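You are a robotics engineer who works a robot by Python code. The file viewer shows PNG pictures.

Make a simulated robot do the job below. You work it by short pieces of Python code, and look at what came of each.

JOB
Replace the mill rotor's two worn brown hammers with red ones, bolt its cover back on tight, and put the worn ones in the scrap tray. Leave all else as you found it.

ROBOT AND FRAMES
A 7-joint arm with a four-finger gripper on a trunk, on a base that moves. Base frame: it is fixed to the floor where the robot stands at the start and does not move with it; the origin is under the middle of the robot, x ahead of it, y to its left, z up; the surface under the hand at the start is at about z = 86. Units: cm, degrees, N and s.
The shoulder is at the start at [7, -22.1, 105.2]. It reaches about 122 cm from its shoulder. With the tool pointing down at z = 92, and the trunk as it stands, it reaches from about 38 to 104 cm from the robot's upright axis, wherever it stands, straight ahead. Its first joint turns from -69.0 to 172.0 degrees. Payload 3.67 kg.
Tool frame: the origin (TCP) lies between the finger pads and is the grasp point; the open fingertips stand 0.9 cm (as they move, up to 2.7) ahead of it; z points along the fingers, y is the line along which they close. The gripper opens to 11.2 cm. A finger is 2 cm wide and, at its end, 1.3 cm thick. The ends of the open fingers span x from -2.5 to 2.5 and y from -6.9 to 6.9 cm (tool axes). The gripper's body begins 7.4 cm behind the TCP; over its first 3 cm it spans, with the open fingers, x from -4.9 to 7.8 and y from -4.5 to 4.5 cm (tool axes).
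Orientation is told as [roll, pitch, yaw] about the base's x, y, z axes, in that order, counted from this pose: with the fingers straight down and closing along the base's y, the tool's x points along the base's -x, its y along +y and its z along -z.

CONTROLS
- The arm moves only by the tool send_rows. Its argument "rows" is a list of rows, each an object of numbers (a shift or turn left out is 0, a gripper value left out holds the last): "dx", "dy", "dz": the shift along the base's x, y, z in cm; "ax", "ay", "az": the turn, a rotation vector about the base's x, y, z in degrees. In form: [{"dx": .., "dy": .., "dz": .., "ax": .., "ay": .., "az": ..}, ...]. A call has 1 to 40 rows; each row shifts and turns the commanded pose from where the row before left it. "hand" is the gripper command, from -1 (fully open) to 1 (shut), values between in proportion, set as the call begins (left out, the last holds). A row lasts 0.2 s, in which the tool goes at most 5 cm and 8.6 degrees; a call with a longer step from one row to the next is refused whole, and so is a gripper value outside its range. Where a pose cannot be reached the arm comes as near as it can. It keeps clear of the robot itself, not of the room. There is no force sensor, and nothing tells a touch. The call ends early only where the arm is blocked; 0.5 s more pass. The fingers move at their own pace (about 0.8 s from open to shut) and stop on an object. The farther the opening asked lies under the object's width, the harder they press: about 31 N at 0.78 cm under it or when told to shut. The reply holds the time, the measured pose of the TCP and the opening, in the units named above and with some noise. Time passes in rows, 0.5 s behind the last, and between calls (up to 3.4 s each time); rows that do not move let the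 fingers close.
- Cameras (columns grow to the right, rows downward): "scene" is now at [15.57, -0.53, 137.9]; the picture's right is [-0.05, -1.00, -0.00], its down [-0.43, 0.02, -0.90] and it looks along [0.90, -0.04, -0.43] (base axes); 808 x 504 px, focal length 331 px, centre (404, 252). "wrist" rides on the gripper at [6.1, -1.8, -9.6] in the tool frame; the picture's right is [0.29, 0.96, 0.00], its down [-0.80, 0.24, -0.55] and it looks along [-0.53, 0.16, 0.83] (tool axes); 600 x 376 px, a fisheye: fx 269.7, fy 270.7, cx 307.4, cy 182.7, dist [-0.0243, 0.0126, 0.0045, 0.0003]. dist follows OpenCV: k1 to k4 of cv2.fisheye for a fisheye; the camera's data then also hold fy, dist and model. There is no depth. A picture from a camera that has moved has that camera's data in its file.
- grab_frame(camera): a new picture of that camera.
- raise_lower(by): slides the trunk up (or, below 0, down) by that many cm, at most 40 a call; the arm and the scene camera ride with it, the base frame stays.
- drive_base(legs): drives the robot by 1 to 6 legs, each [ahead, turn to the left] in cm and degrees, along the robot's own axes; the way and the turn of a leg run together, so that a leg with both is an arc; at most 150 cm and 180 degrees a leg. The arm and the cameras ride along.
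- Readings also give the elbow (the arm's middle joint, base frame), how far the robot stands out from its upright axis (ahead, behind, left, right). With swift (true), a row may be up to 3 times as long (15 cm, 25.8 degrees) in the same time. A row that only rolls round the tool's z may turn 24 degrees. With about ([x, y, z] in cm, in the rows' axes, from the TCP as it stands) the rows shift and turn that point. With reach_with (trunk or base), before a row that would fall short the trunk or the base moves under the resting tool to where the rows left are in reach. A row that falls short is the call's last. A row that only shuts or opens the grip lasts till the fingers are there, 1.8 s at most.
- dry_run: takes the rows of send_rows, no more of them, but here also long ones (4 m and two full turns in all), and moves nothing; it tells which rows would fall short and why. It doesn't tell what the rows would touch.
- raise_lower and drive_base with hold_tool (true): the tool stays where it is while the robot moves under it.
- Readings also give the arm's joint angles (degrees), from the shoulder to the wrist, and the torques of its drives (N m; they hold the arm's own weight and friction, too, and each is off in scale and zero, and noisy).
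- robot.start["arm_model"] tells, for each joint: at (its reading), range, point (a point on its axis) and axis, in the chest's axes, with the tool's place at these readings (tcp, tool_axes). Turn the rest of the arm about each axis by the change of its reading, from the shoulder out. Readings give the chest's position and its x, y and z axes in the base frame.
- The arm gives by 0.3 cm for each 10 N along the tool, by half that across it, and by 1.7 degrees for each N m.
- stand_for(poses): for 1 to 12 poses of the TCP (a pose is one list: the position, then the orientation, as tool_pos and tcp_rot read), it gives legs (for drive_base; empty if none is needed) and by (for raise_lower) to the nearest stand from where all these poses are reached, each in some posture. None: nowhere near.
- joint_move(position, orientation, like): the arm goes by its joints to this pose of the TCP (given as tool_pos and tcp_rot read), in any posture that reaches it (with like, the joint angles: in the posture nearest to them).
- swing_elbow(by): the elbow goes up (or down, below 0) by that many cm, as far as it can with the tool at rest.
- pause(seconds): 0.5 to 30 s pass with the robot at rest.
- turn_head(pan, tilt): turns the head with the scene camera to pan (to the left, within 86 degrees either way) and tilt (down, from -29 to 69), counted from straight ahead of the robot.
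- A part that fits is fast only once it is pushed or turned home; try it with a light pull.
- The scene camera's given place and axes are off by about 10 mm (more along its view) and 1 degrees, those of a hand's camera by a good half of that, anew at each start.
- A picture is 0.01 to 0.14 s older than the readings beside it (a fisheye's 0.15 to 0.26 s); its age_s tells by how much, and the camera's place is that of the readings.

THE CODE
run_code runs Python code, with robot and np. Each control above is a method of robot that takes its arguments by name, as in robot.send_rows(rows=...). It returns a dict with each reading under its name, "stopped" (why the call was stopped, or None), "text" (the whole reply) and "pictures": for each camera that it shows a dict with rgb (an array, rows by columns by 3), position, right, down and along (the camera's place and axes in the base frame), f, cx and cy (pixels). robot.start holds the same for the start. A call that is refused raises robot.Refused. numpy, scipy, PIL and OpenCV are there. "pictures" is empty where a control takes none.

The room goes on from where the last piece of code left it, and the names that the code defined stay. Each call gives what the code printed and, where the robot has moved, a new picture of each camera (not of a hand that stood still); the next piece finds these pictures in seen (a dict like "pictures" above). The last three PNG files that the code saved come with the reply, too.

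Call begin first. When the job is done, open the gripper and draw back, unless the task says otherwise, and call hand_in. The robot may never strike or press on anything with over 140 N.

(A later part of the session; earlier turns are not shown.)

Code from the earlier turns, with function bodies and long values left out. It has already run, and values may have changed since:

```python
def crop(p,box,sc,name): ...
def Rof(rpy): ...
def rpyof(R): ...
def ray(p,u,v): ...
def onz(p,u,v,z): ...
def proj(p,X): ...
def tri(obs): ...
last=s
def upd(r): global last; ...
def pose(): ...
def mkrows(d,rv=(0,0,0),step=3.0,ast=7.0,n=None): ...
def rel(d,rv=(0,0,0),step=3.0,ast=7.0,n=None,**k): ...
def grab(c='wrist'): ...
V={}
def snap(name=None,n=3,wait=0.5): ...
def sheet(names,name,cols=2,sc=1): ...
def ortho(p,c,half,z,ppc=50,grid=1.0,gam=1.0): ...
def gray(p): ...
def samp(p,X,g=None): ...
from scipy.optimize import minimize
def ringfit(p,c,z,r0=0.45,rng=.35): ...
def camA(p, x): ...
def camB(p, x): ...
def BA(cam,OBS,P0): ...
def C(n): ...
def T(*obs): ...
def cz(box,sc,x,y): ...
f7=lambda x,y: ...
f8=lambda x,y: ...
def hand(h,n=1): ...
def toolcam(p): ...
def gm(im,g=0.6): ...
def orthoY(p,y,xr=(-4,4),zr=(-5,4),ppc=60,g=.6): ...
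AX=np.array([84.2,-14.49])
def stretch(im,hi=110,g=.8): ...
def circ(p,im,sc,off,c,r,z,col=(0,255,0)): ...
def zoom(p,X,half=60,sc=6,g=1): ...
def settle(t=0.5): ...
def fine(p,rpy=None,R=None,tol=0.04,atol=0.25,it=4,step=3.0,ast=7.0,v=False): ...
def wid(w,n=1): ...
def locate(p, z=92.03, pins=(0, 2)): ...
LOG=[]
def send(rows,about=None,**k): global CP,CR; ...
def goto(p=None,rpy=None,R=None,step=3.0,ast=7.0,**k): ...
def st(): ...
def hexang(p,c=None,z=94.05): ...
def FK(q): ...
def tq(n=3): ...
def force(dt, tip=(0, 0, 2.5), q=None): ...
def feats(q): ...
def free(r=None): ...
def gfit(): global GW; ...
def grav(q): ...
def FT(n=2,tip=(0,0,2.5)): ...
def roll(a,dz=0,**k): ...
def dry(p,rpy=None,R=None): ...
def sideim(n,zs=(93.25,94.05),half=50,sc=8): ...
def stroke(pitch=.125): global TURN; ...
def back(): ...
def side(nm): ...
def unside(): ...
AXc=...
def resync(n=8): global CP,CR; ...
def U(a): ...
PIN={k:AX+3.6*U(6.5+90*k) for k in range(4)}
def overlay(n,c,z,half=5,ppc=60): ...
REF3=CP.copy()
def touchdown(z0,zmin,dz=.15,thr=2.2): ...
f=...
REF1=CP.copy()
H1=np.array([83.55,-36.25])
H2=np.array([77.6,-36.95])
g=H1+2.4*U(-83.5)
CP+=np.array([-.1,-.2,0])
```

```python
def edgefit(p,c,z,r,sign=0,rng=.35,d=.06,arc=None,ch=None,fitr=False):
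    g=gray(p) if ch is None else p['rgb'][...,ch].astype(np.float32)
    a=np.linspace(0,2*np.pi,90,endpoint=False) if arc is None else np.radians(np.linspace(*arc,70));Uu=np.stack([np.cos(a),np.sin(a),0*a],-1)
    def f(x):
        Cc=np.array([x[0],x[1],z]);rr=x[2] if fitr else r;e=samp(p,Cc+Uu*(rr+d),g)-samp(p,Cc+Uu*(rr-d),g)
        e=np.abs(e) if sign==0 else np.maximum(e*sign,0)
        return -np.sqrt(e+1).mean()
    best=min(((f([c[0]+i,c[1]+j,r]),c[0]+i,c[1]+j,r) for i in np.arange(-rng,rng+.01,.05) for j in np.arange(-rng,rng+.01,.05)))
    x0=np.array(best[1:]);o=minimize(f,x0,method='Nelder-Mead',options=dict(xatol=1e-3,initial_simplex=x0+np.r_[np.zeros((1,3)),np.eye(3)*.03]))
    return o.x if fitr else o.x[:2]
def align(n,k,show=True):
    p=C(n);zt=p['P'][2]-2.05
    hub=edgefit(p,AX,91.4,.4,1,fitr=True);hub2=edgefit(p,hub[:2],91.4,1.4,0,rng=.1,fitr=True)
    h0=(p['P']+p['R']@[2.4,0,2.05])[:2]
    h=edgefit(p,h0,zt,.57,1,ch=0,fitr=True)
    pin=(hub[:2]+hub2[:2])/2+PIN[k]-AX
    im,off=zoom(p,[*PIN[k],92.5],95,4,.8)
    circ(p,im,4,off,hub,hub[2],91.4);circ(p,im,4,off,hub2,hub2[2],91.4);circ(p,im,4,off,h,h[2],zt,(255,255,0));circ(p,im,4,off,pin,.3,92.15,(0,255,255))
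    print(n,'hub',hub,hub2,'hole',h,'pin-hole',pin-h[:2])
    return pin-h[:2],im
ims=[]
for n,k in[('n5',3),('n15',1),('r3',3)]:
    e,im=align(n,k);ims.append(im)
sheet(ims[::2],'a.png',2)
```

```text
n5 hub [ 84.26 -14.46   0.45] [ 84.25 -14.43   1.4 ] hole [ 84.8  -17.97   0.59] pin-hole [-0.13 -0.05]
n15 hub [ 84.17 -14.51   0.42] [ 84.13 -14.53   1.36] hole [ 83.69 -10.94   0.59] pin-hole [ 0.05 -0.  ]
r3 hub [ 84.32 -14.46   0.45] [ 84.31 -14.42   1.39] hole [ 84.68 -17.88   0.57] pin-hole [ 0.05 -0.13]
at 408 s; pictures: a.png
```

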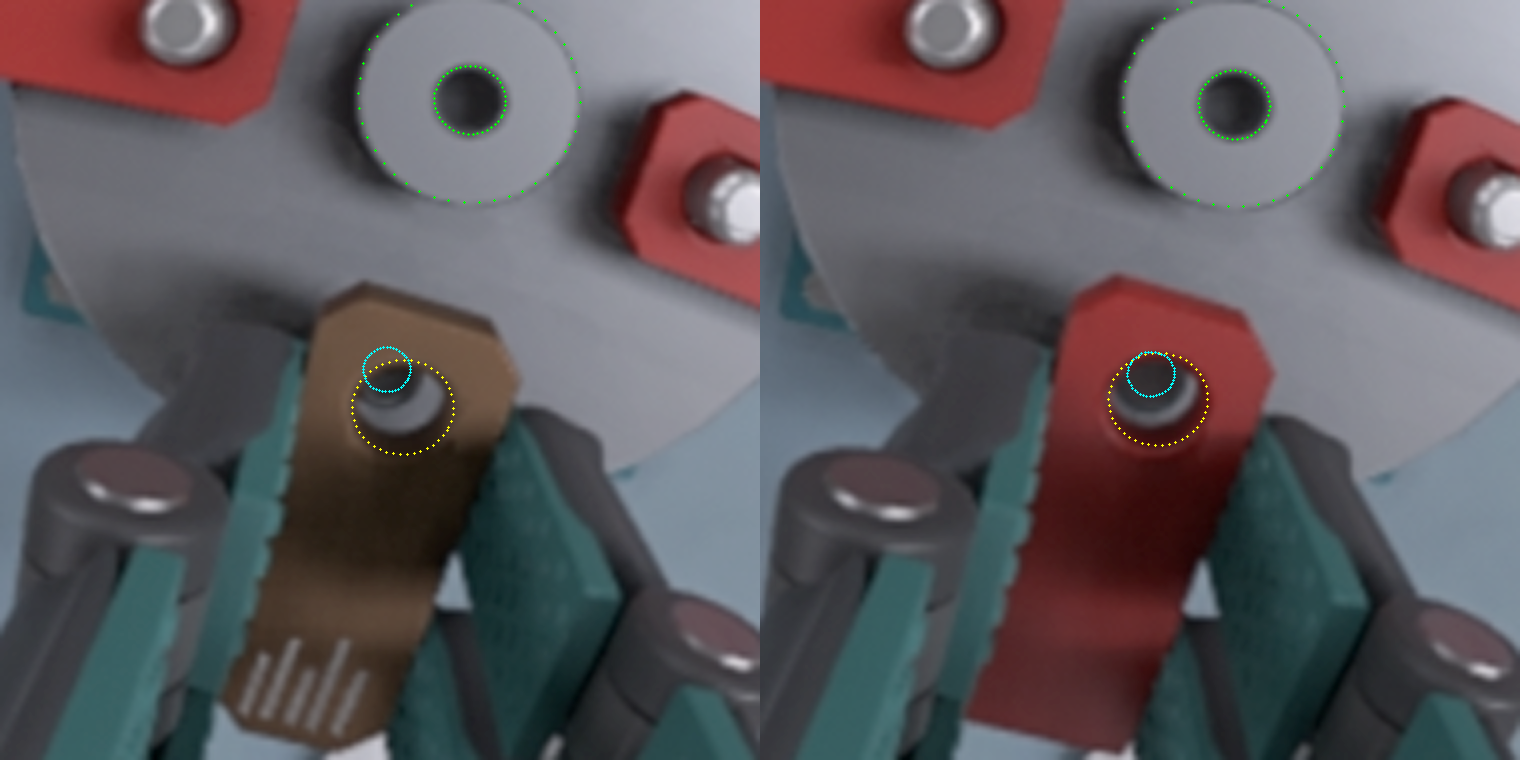

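```python
rel([e[0],e[1]*.9,-.3]);snap('r4');e,im=align('r4',3)
def insert(zend,dz=.2,b=None,lim=5):
    b=FT(3) if b is None else b
    while CP[2]>zend:
        rel([0,0,-dz]);f=FT(2)-b;print(CP,f)
        if f[2]<-lim: return False
        if np.hypot(*f[:2])>1.5: rel([-f[0]/80,-f[1]/80,0])
    return True
if np.abs(e).max()<.12:
    insert(93.15,lim=3.5);snap('r5');st()
    sheet([im,zoom(C('r5'),[*PIN[3],92.5],95,4,.8)[0]],'a.png')
```

```text
r4 hub [ 84.19 -14.46   0.44] [ 84.19 -14.42   1.39] hole [ 84.55 -18.04   0.57] pin-hole [0.05 0.02]
[ 84.83 -20.56  95.  ] [ 0.05 -0.31 -0.55  0.06]
[ 84.83 -20.56  94.8 ] [-1.22  0.54 -2.55 -0.03]
[ 84.83 -20.56  94.6 ] [-0.44 -0.22  0.69  0.  ]
[ 84.83 -20.56  94.4 ] [-1.79 -0.74 -0.93  0.07]
[ 84.86 -20.55  94.2 ] [ 0.04  0.28 -0.72 -0.05]
[ 84.86 -20.55  94.  ] [ 1.24 -0.51 -0.55  0.01]
[ 84.86 -20.55  93.8 ] [ 0.02 -0.38  0.47 -0.05]
[ 84.86 -20.55  93.6 ] [ 0.09 -0.81 -0.79 -0.03]
[ 84.86 -20.55  93.4 ] [ 0.68 -0.97 -1.82 -0.04]
[ 84.86 -20.55  93.2 ] [-1.13 -0.35 -4.23 -0.08]
t 420.3 cmd [ 84.86 -20.55  93.2 ] [  0.    0.  -83.5] err [-0.03  0.    0.3 ] [-0.07 -0.31  0.1 ] w 2.4 q [151.1, 16.9, 15.0, 113.9, -31.8, -44.9, 112.6] tq [30.52, -8.18, 5.45, -9.26, 0.28, 0.06, -0.07]
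at 420 s; pictures: scene, wrist, a.png
```

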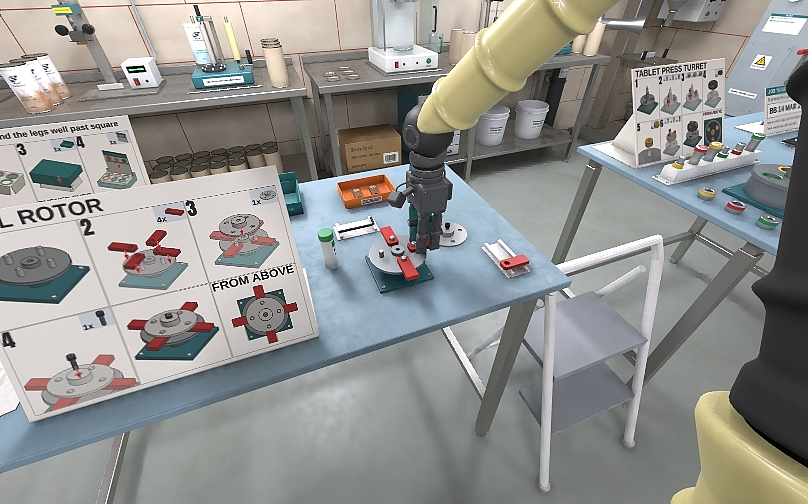

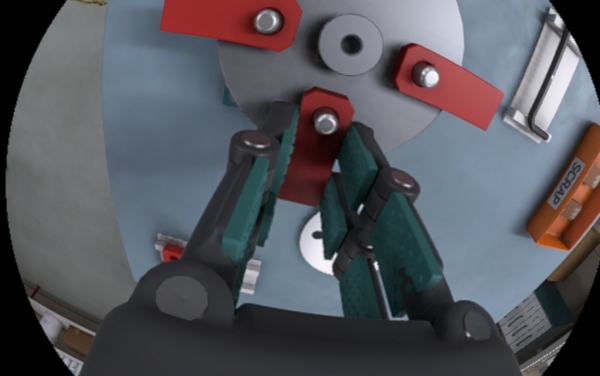

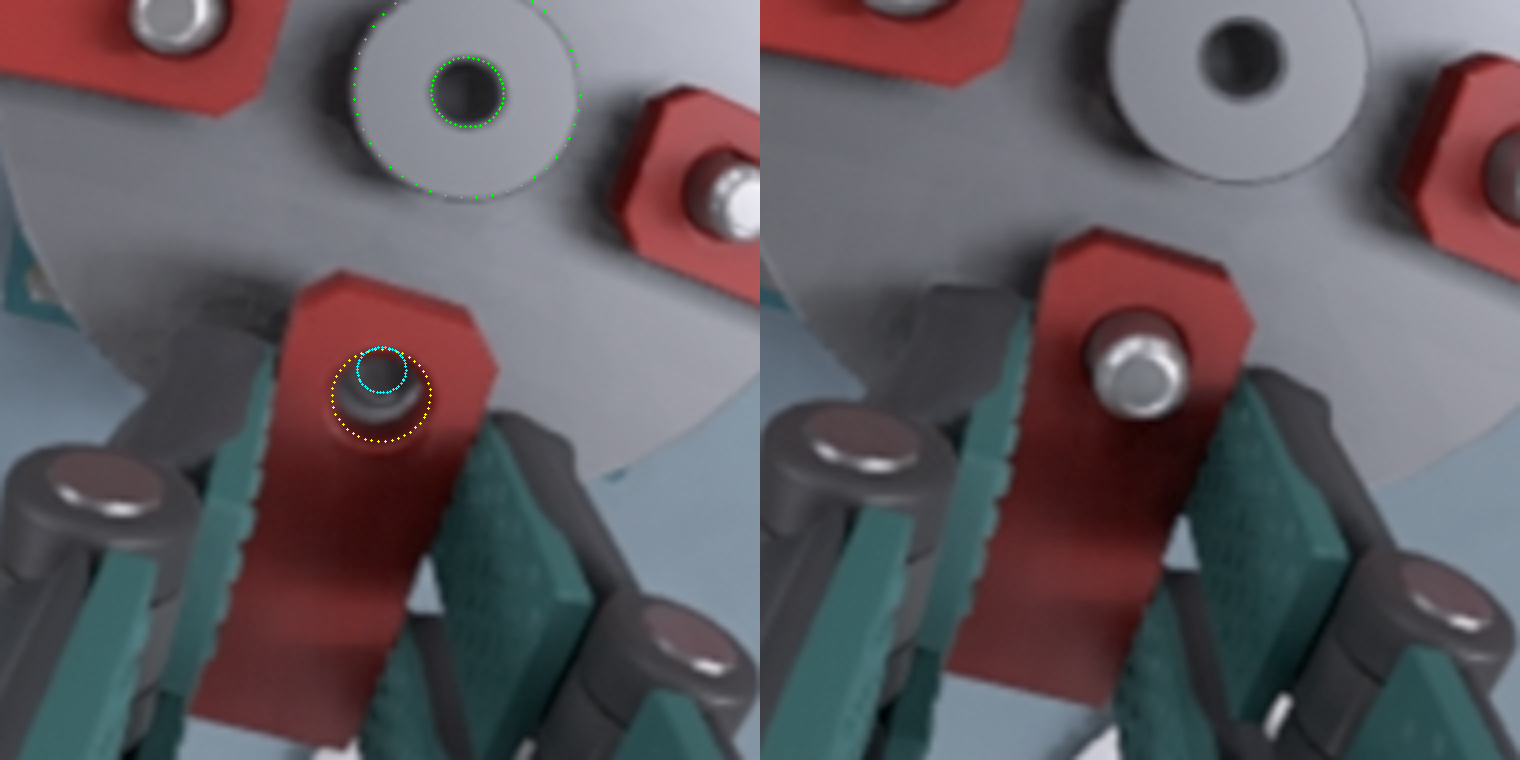

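```python
rel([0,0,.08]);wid(3.6);snap('r6');free();rel([0,0,2],step=1);goto([*CP[:2],98]);snap('r7');free()
g=H2+2.4*U(-83.5)+[.1,.02]
goto([*g,98]);free();goto([*g,91.3],step=2);snap('r11');free();st()
sheet([overlay('r11',g,87.95),ortho(C('r7'),PIN[3]+[0,-1],5,91.35,60)],'a.png')
```

```text
t 427.4 cmd [ 77.97 -39.31  91.3 ] [  0.    0.  -83.5] err [ 0.01  0.2  -0.12] [-0.1  -0.01 -0.  ] w 3.56 q [159.7, 30.7, -1.5, 120.1, -42.4, -44.3, 103.3] tq [26.72, -20.84, 7.91, -9.19, 0.21, 0.49, 0.0]
at 427 s; pictures: scene, wrist, a.png
```

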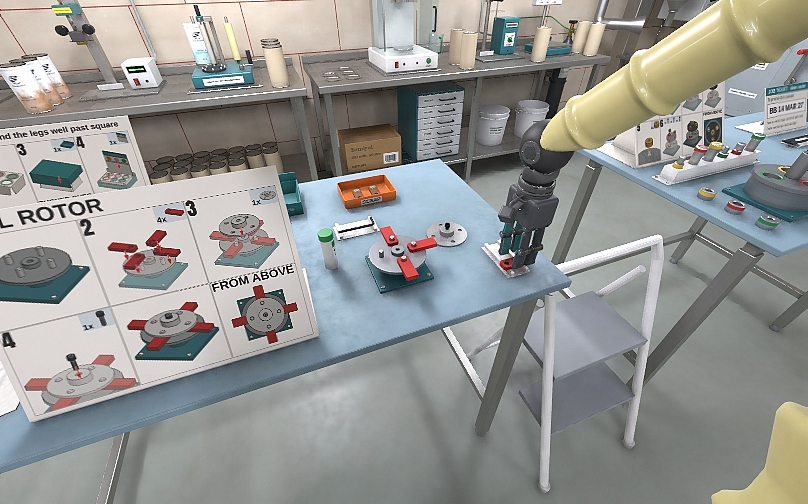

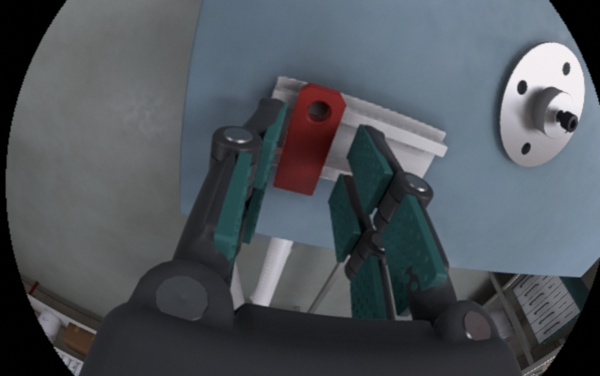

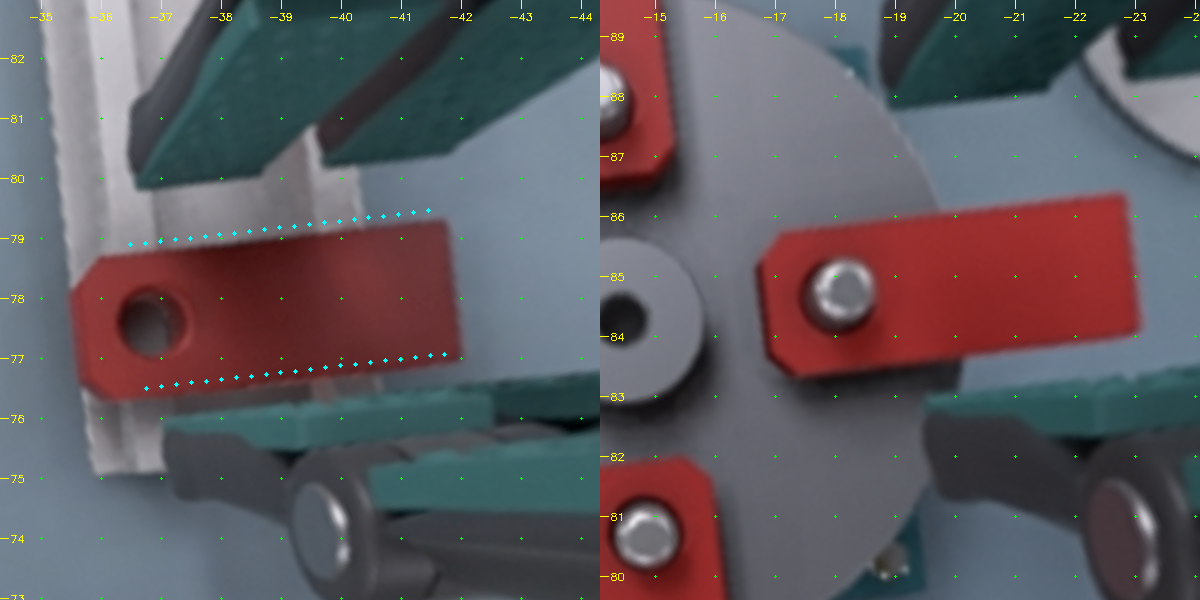

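```python
goto([g[0]-.15,g[1]-.1,90.05],step=.6);gfit();print(FT(3))
wid(2.1);print(last['grip_width'],FT(2))
hand(1);print(last['grip_width'],FT(2));snap('r12')
rel([0,0,1],step=.5);print(FT(2));goto([*CP[:2],101],step=2)
goto([82,-25,101],[0,0,6.5]);goto([84,-15,101],[0,0,96.5]);goto([*REF1[:2],101]);goto([*REF1[:2],95.5],step=1.5);snap('r13');st()
e,im=align('r13',1)
rel([e[0],e[1],-.3]);snap('r14');e,im2=align('r14',1)
sheet([im,im2],'a.png')
```

```text
gfit 100 [0.51 0.6  0.43 0.47 0.07 0.08 0.06]
[-0.   -0.16  0.82  0.01]
2.4 [ 0.12 -0.13  0.06  0.01]
2.4 [-0.08 -0.41 -0.53 -0.07]
[-0.11  0.14  1.09  0.06]
t 443.6 cmd [83.52 -8.53 95.5 ] [-0.   0.  96.5] err [ 0.04  0.14 -0.06] [ 0.18  0.22 -0.1 ] w 2.4 q [133.6, 30.9, 50.4, 112.8, -58.6, -66.1, -34.5] tq [37.3, -7.38, 14.33, -8.95, 0.24, 0.39, -0.02]
r13 hub [ 84.2  -14.5    0.43] [ 84.17 -14.51   1.37] hole [ 83.79 -10.81   0.59] pin-hole [-0.01 -0.12]
r14 hub [ 84.06 -14.52   0.43] [ 84.02 -14.53   1.38] hole [ 83.65 -10.96   0.58] pin-hole [-0.02  0.01]
at 445 s; pictures: scene, wrist, a.png
```

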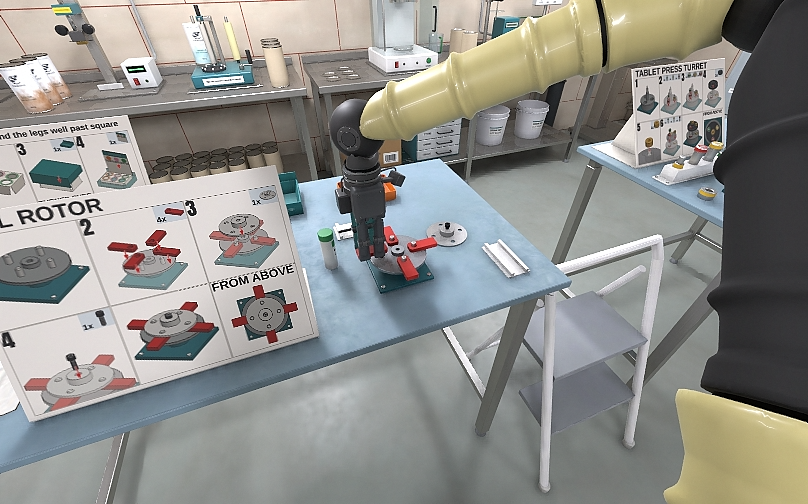

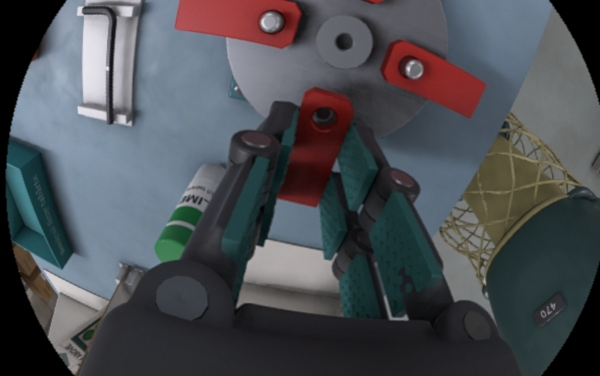

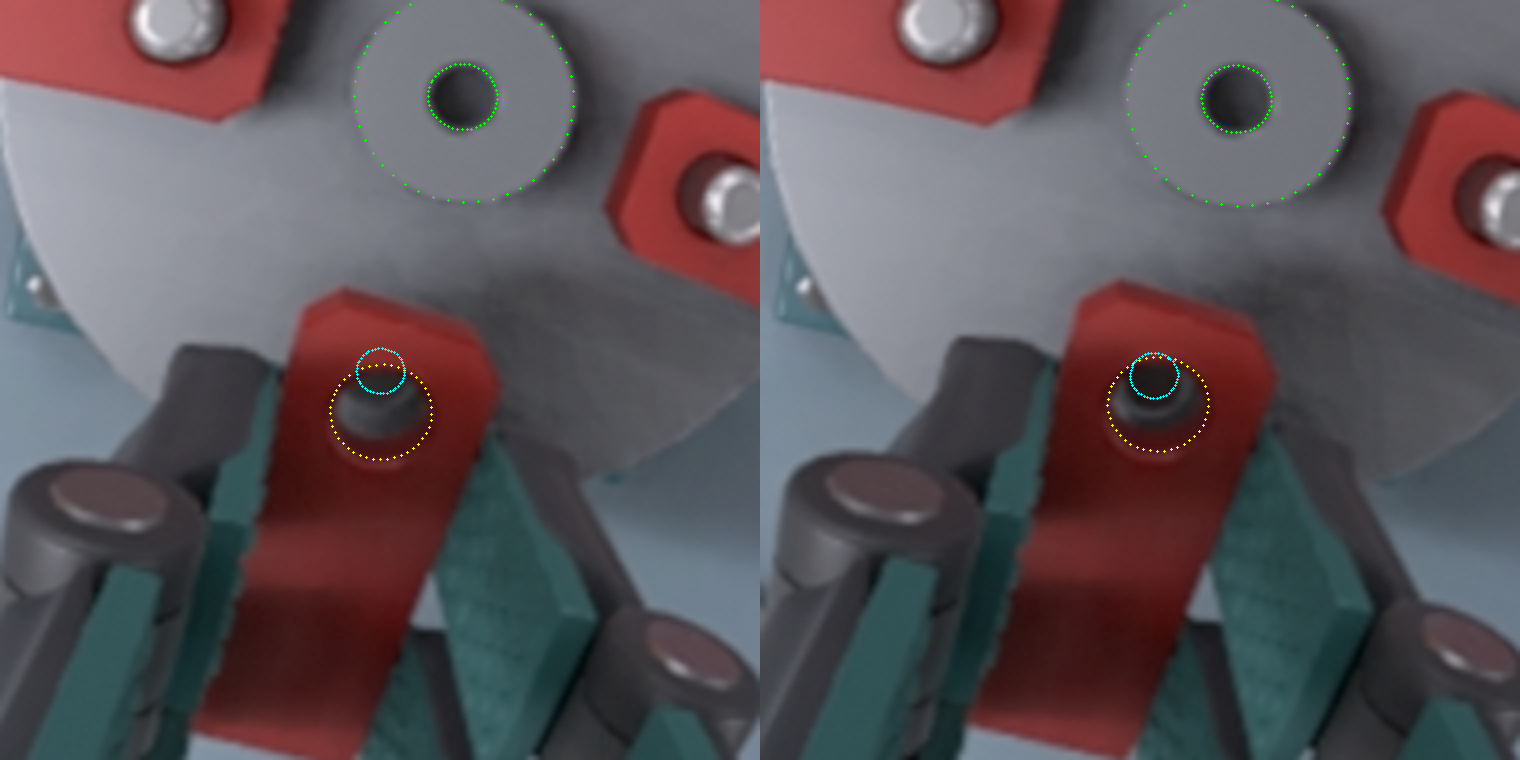

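```python
insert(93.15,lim=3.5);snap('r15');st()
sheet([zoom(C('r5'),[*PIN[3],92.5],95,4,.8)[0],zoom(C('r15'),[*PIN[1],92.5],95,4,.8)[0]],'a.png')
```

```text
[83.51 -8.65 95.  ] [-0.24  0.21  0.15 -0.05]
[83.51 -8.65 94.8 ] [-1.33  0.24 -0.18 -0.05]
[83.51 -8.65 94.6 ] [-2.19 -0.2  -0.69 -0.15]
[83.54 -8.64 94.4 ] [-2.17  0.94  0.46 -0.08]
[83.56 -8.65 94.2 ] [ 0.08 -0.29 -0.47 -0.11]
[83.56 -8.65 94.  ] [ 0.36 -0.12 -0.01 -0.  ]
[83.56 -8.65 93.8 ] [-0.15  0.16 -0.04 -0.07]
[83.56 -8.65 93.6 ] [ 0.38  0.22 -0.11 -0.05]
[83.56 -8.65 93.4 ] [ 0.18 -0.08 -2.5  -0.07]
[83.56 -8.65 93.2 ] [ 0.15  0.17 -8.86 -0.02]
t 457.1 cmd [83.56 -8.65 93.2 ] [-0.   0.  96.5] err [-0.04  0.03  0.31] [ 0.1   0.01 -0.1 ] w 2.4 q [132.5, 30.7, 49.6, 113.4, -60.3, -64.6, -33.8] tq [32.89, -7.4, 10.93, -5.94, 0.19, 0.31, 0.07]
at 457 s; pictures: scene, wrist, a.png
```

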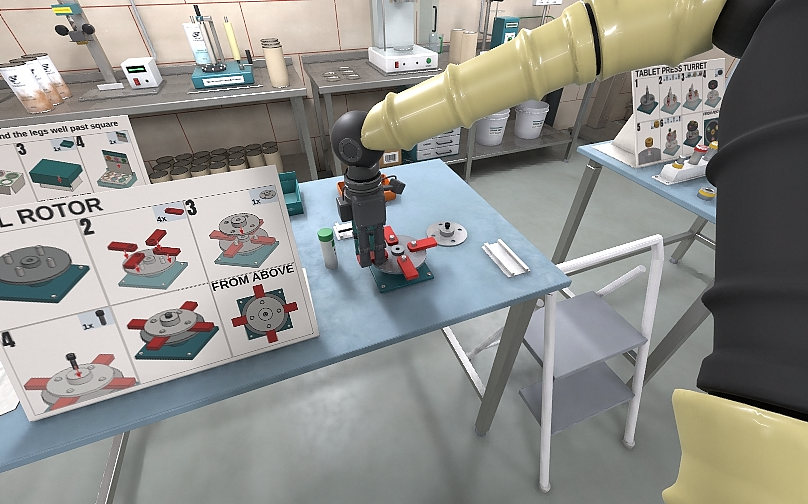

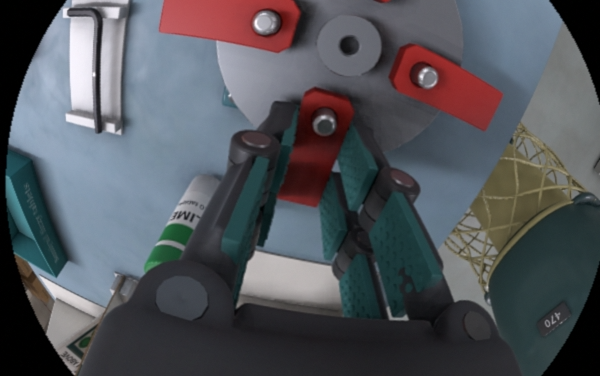

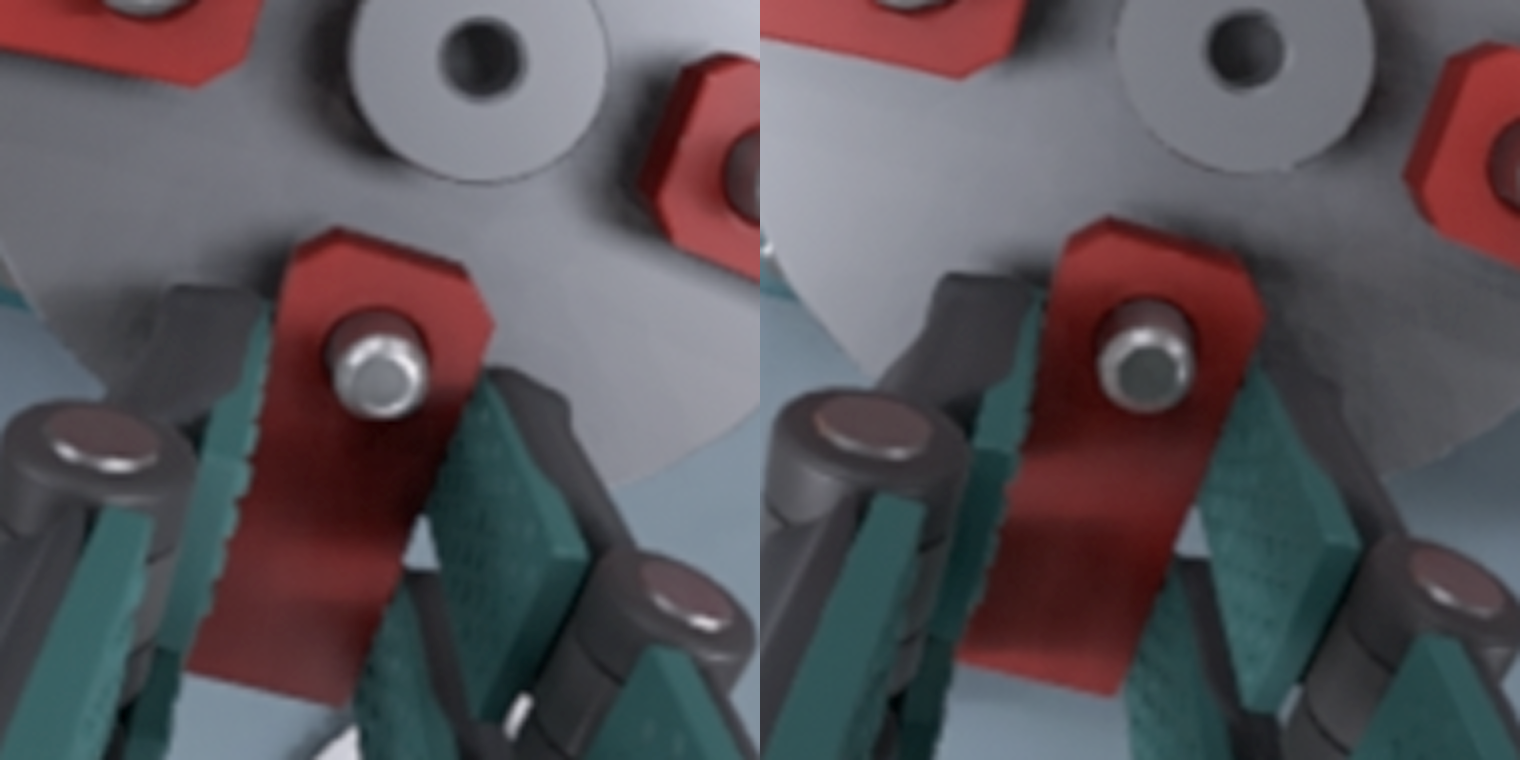

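```python
rel([0,0,.2]);wid(3.6);free();rel([0,0,2],step=1);goto([*CP[:2],100]);free()
goto([84.2,-17,100],[0,0,90]);hand(-1);goto([84.2,-17.5,100],[0,-45,90]);goto([84.2,-17.5,96.5]);snap('s0');free()
goto([84.2,-17.5,100]);goto([86,-14.5,100],[0,0,60]);goto([86,-14.5,99],[0,10,6.5]);snap('s1');free()
wid(5.2);goto([93,-29,99],[0,0,6.5]);goto([93,-29,92.5]);snap('s2');free();st()
sheet([ortho(C('s1'),AX,9.5,91.35,36),ortho(C('s2'),(93,-29),9.5,86.6,36)],'a.png');crop(V['s0'],(160,0,480,170),4,'b.png')
```

```text
t 474.3 cmd [ 93.  -29.   92.5] [0.  0.  6.5] err [ 0.04  0.06 -0.04] [ 0.21 -0.08 -0.1 ] w 5.2 q [140.7, 33.0, 25.0, 101.5, -49.2, -58.6, 25.6] tq [37.21, -15.08, 11.57, -9.4, 0.14, 0.3, -0.03]
at 474 s; pictures: scene, wrist, a.png, b.png
```

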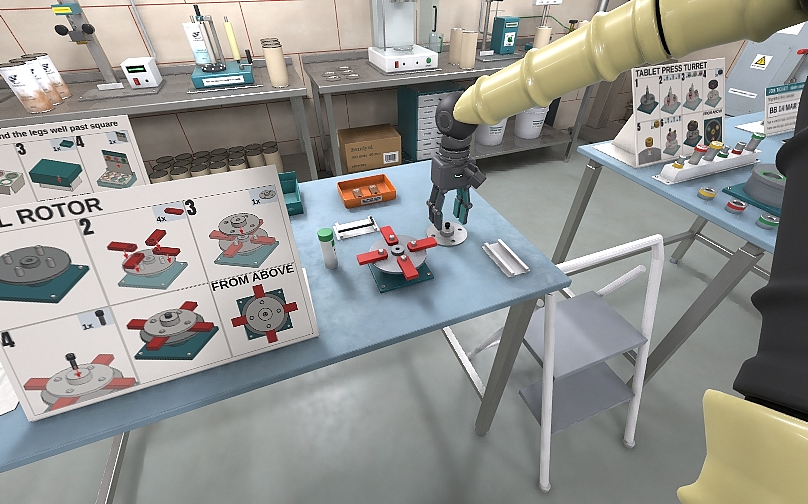

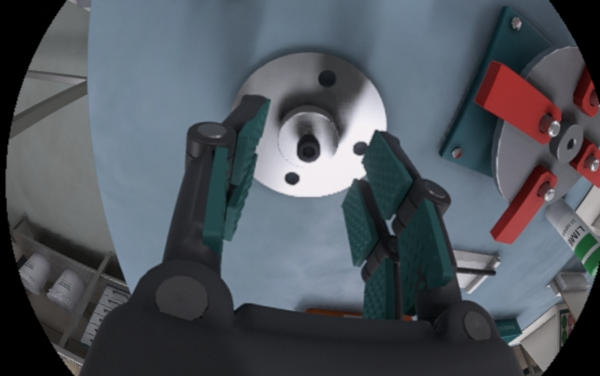

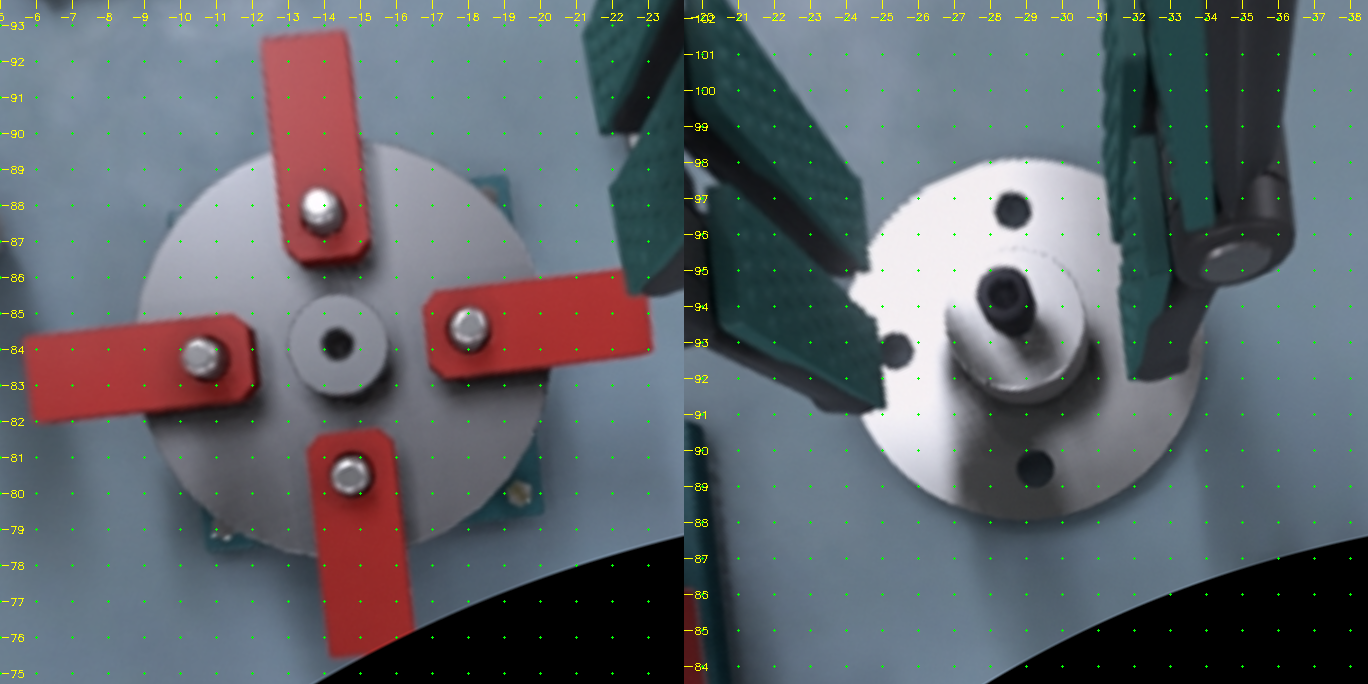

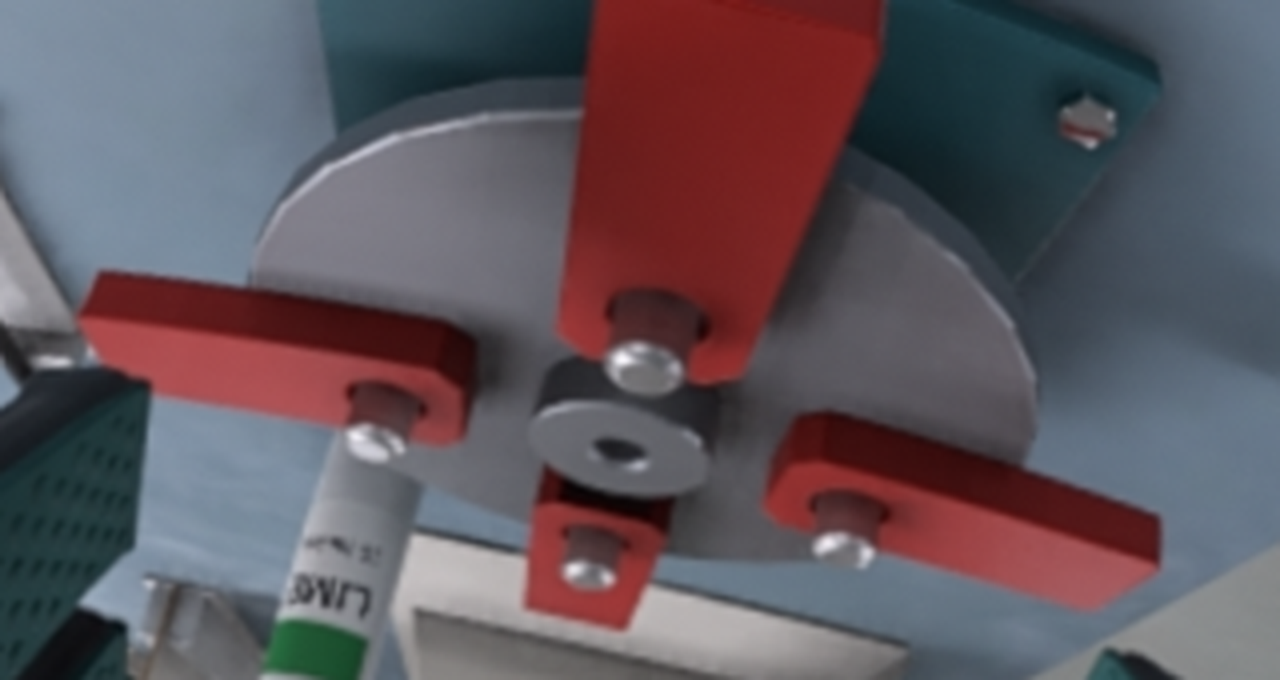

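```python
p=C('s2');a=edgefit(p,(96.65,-28.65),86.6,.5,1);b=edgefit(p,(89.5,-29.25),86.6,.5,1);cc=(a+b)/2;ang=np.degrees(np.arctan2(*(a-b)[::-1]));print(a,b,cc,ang,np.linalg.norm(a-b),cc-p['P'][:2],rpyof(p['R']))
d=cc-p['P'][:2]
goto([93+d[0],-29+d[1],89.6],[0,0,6.5+ang-rpyof(p['R'])[2]],step=1);free();free(settle());gfit();print(FT(2))
wid(3.2);print(last['grip_width'],FT(2));hand(1);print(last['grip_width'],FT(2));snap('t0')
rel([0,0,1.5],step=.5);print(FT(2));goto([*CP[:2],100],step=2)
goto([*AXc,100],[0,0,6.5],step=2);goto([*AXc,97.6],step=1);snap('t1');st()
sheet([gm(V[n]['rgb'][0:250,190:440],.8) for n in ['k5','t1']],'a.png',2,3)
```

```text
[ 96.64 -28.64] [ 89.47 -29.28] [ 93.06 -28.96] 5.079000581774365 7.19217671326398 [ 0.02 -0.02] [ 0.2 -0.1  6.4]
gfit 107 [0.5  0.59 0.42 0.46 0.07 0.08 0.06]
[-0.17  0.12 -0.19  0.  ]
3.48 [-1.26  0.05 -0.89 -0.01]
3.45 [-0.31 -0.18 -0.81  0.06]
[ 0.01 -0.14  4.64  0.04]
t 485.8 cmd [ 84.18 -14.49  97.6 ] [0.  0.  6.5] err [-0.06  0.04 -0.08] [ 0.03 -0.3   0.3 ] w 3.45 q [147.7, 24.8, 31.2, 113.1, -44.4, -56.2, 39.1] tq [35.69, -7.74, 11.4, -11.43, 0.25, 0.41, -0.17]
at 486 s; pictures: scene, wrist, a.png
```

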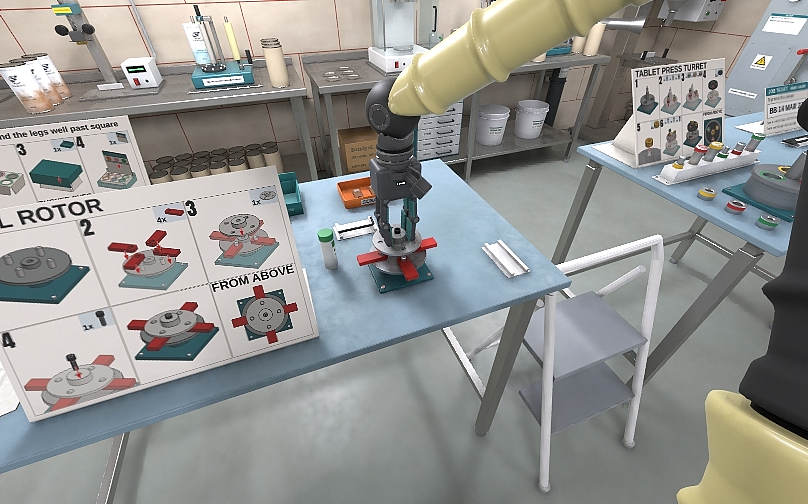

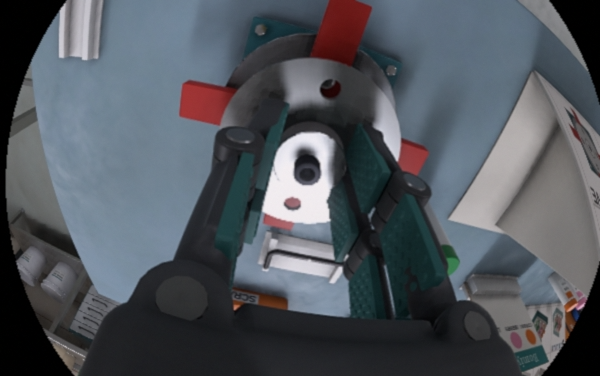

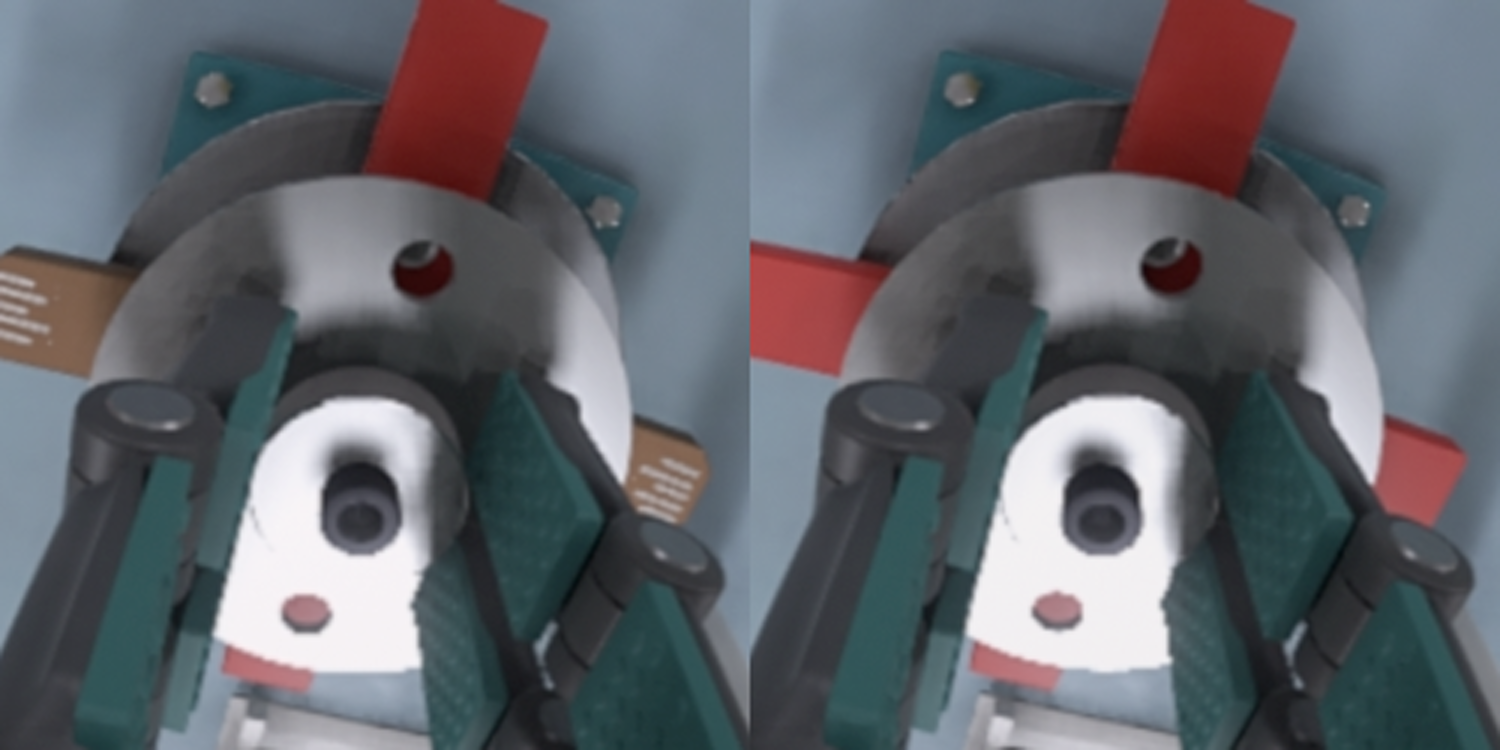

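```python
rel([.04,0,-1.0],[0,0,-.3],step=.5);snap('t2')
ok=insert(94.85,dz=.15,lim=7);snap('t3');st()
sheet([gm(V[n]['rgb'][20:250,190:440],.8) for n in ['k4','t2','k2','t3']],'a.png',2,2.6)
```

```text
[ 84.22 -14.49  96.45] [ 0.19  0.01 -1.12  0.03]
[ 84.22 -14.49  96.3 ] [ 0.3   0.21 -1.01  0.07]
[ 84.22 -14.49  96.15] [ 0.6  -0.34 -0.52  0.  ]
[ 84.22 -14.49  96.  ] [ 0.44 -0.39 -0.23 -0.02]
[ 84.22 -14.49  95.85] [ 0.6   0.22 -1.09 -0.08]
[ 84.22 -14.49  95.7 ] [ 0.86  0.38 -2.02  0.07]
[ 84.22 -14.49  95.55] [-0.22  2.66 -0.94 -0.08]
[ 84.22 -14.52  95.4 ] [ 0.44  1.33 -1.25  0.05]
[ 84.22 -14.52  95.25] [-0.37  0.56 -0.69 -0.02]
[ 84.22 -14.52  95.1 ] [ 0.77  1.73 -2.9  -0.1 ]
[ 84.21 -14.54  94.95] [ 0.97  0.09 -7.39  0.01]
t 500.5 cmd [ 84.21 -14.54  94.95] [0.  0.  6.2] err [-0.07  0.09  0.19] [ 0.23 -0.28  0.1 ] w 3.45 q [146.0, 24.5, 30.5, 113.7, -45.8, -53.9, 40.4] tq [33.46, -8.52, 9.24, -9.85, -0.02, 0.45, 0.05]
at 501 s; pictures: scene, wrist, a.png
```

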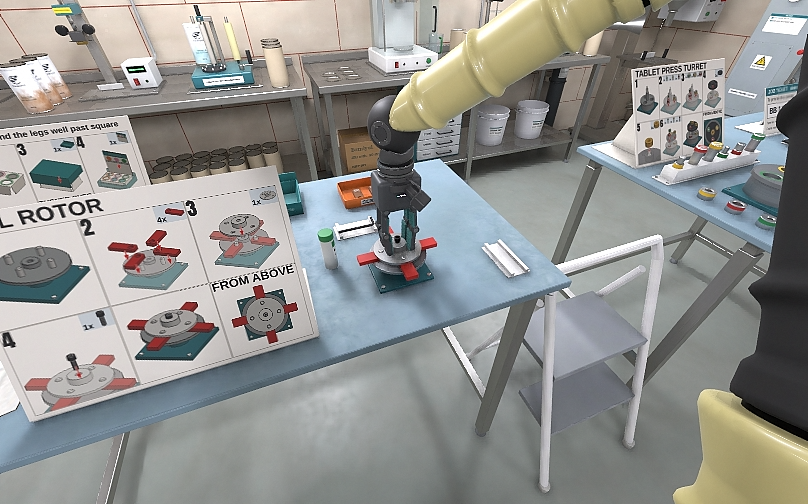

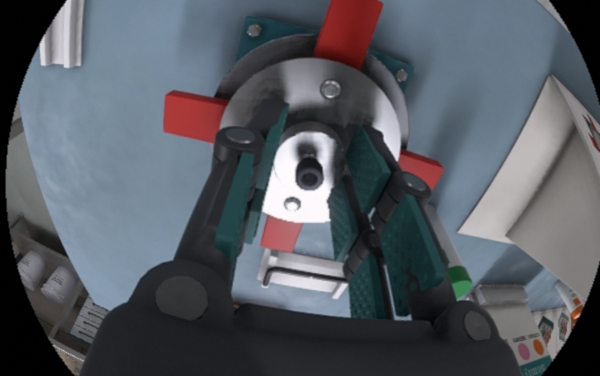

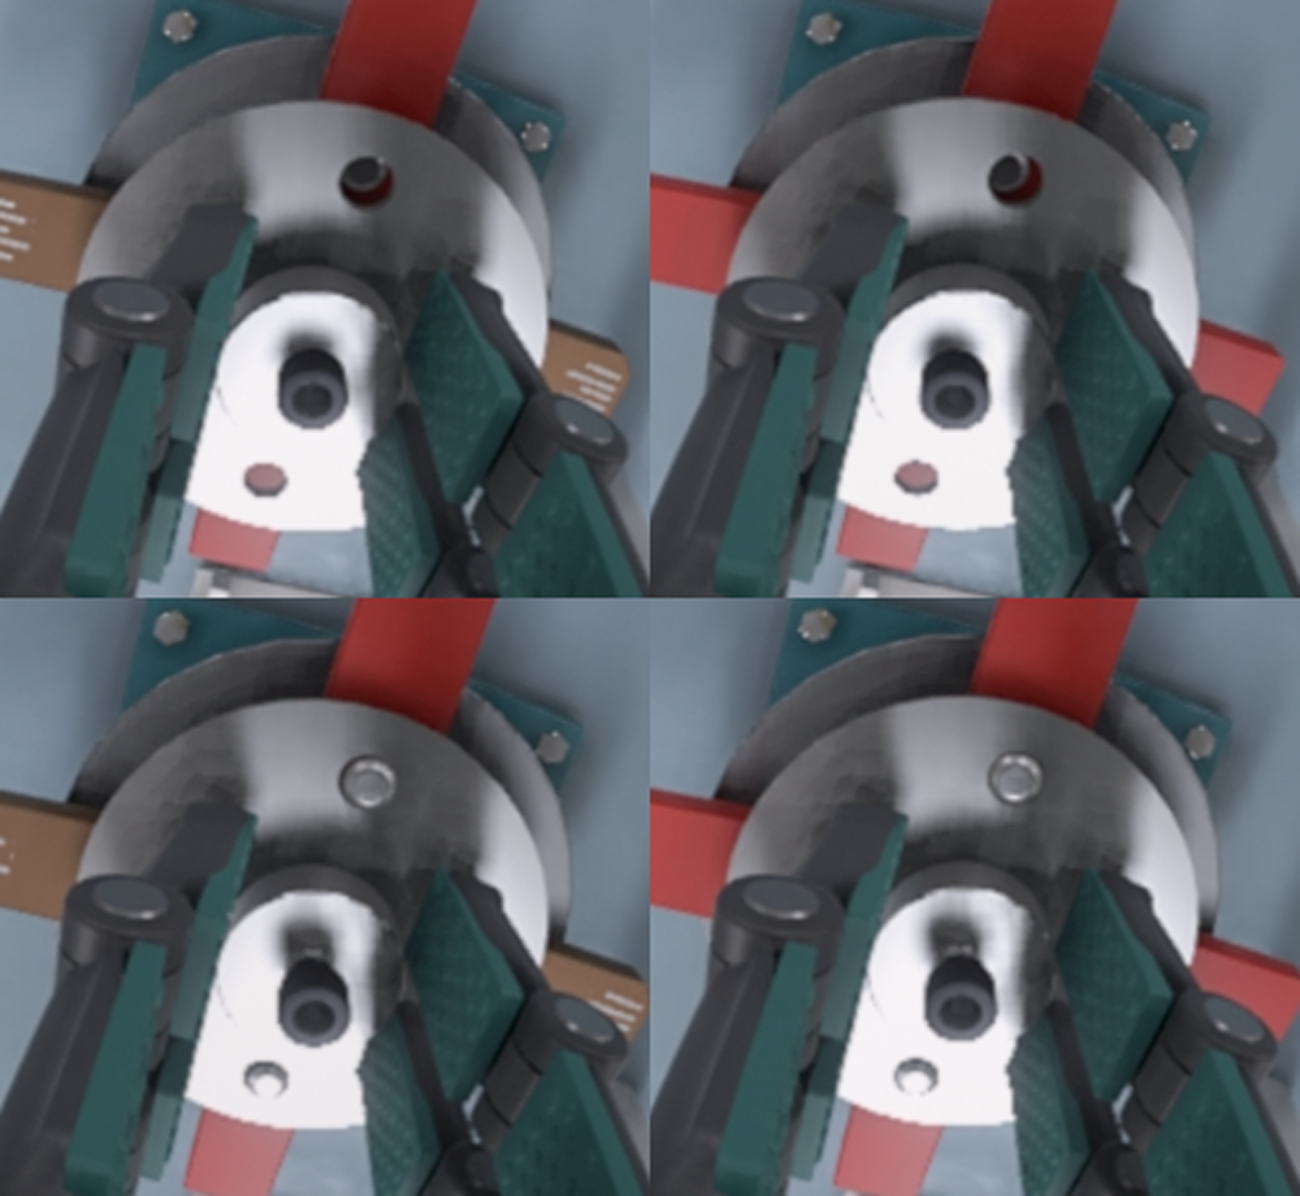

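```python
rel([0,0,-.1]);print(FT(2));rel([0,0,.15]);wid(5.2);free()
side('h3');sheet([sideim('h2'),sideim('h3')],'a.png');print(np.array(LOG[-6:]))
sheet([V[n]['rgb'][20:190,170:470] for n in['h2','h3']],'b.png',1,4)
```

```text
[-1.04  3.21 -5.38 -0.05]
[[-0.08  0.09  0.29  0.14 -0.39  0.  ]
 [-0.07  0.09  0.14  0.14 -0.39  0.  ]
 [-0.14  0.2  -0.01  0.13 -0.29  0.2 ]
 [-0.08 -0.06  0.1   0.4   0.    0.3 ]
 [-0.14  0.11  0.1   0.   -0.28  0.32]
 [ 0.05  0.03 -0.27  0.2  -0.14  0.36]]
at 510 s; pictures: scene, wrist, a.png, b.png
```

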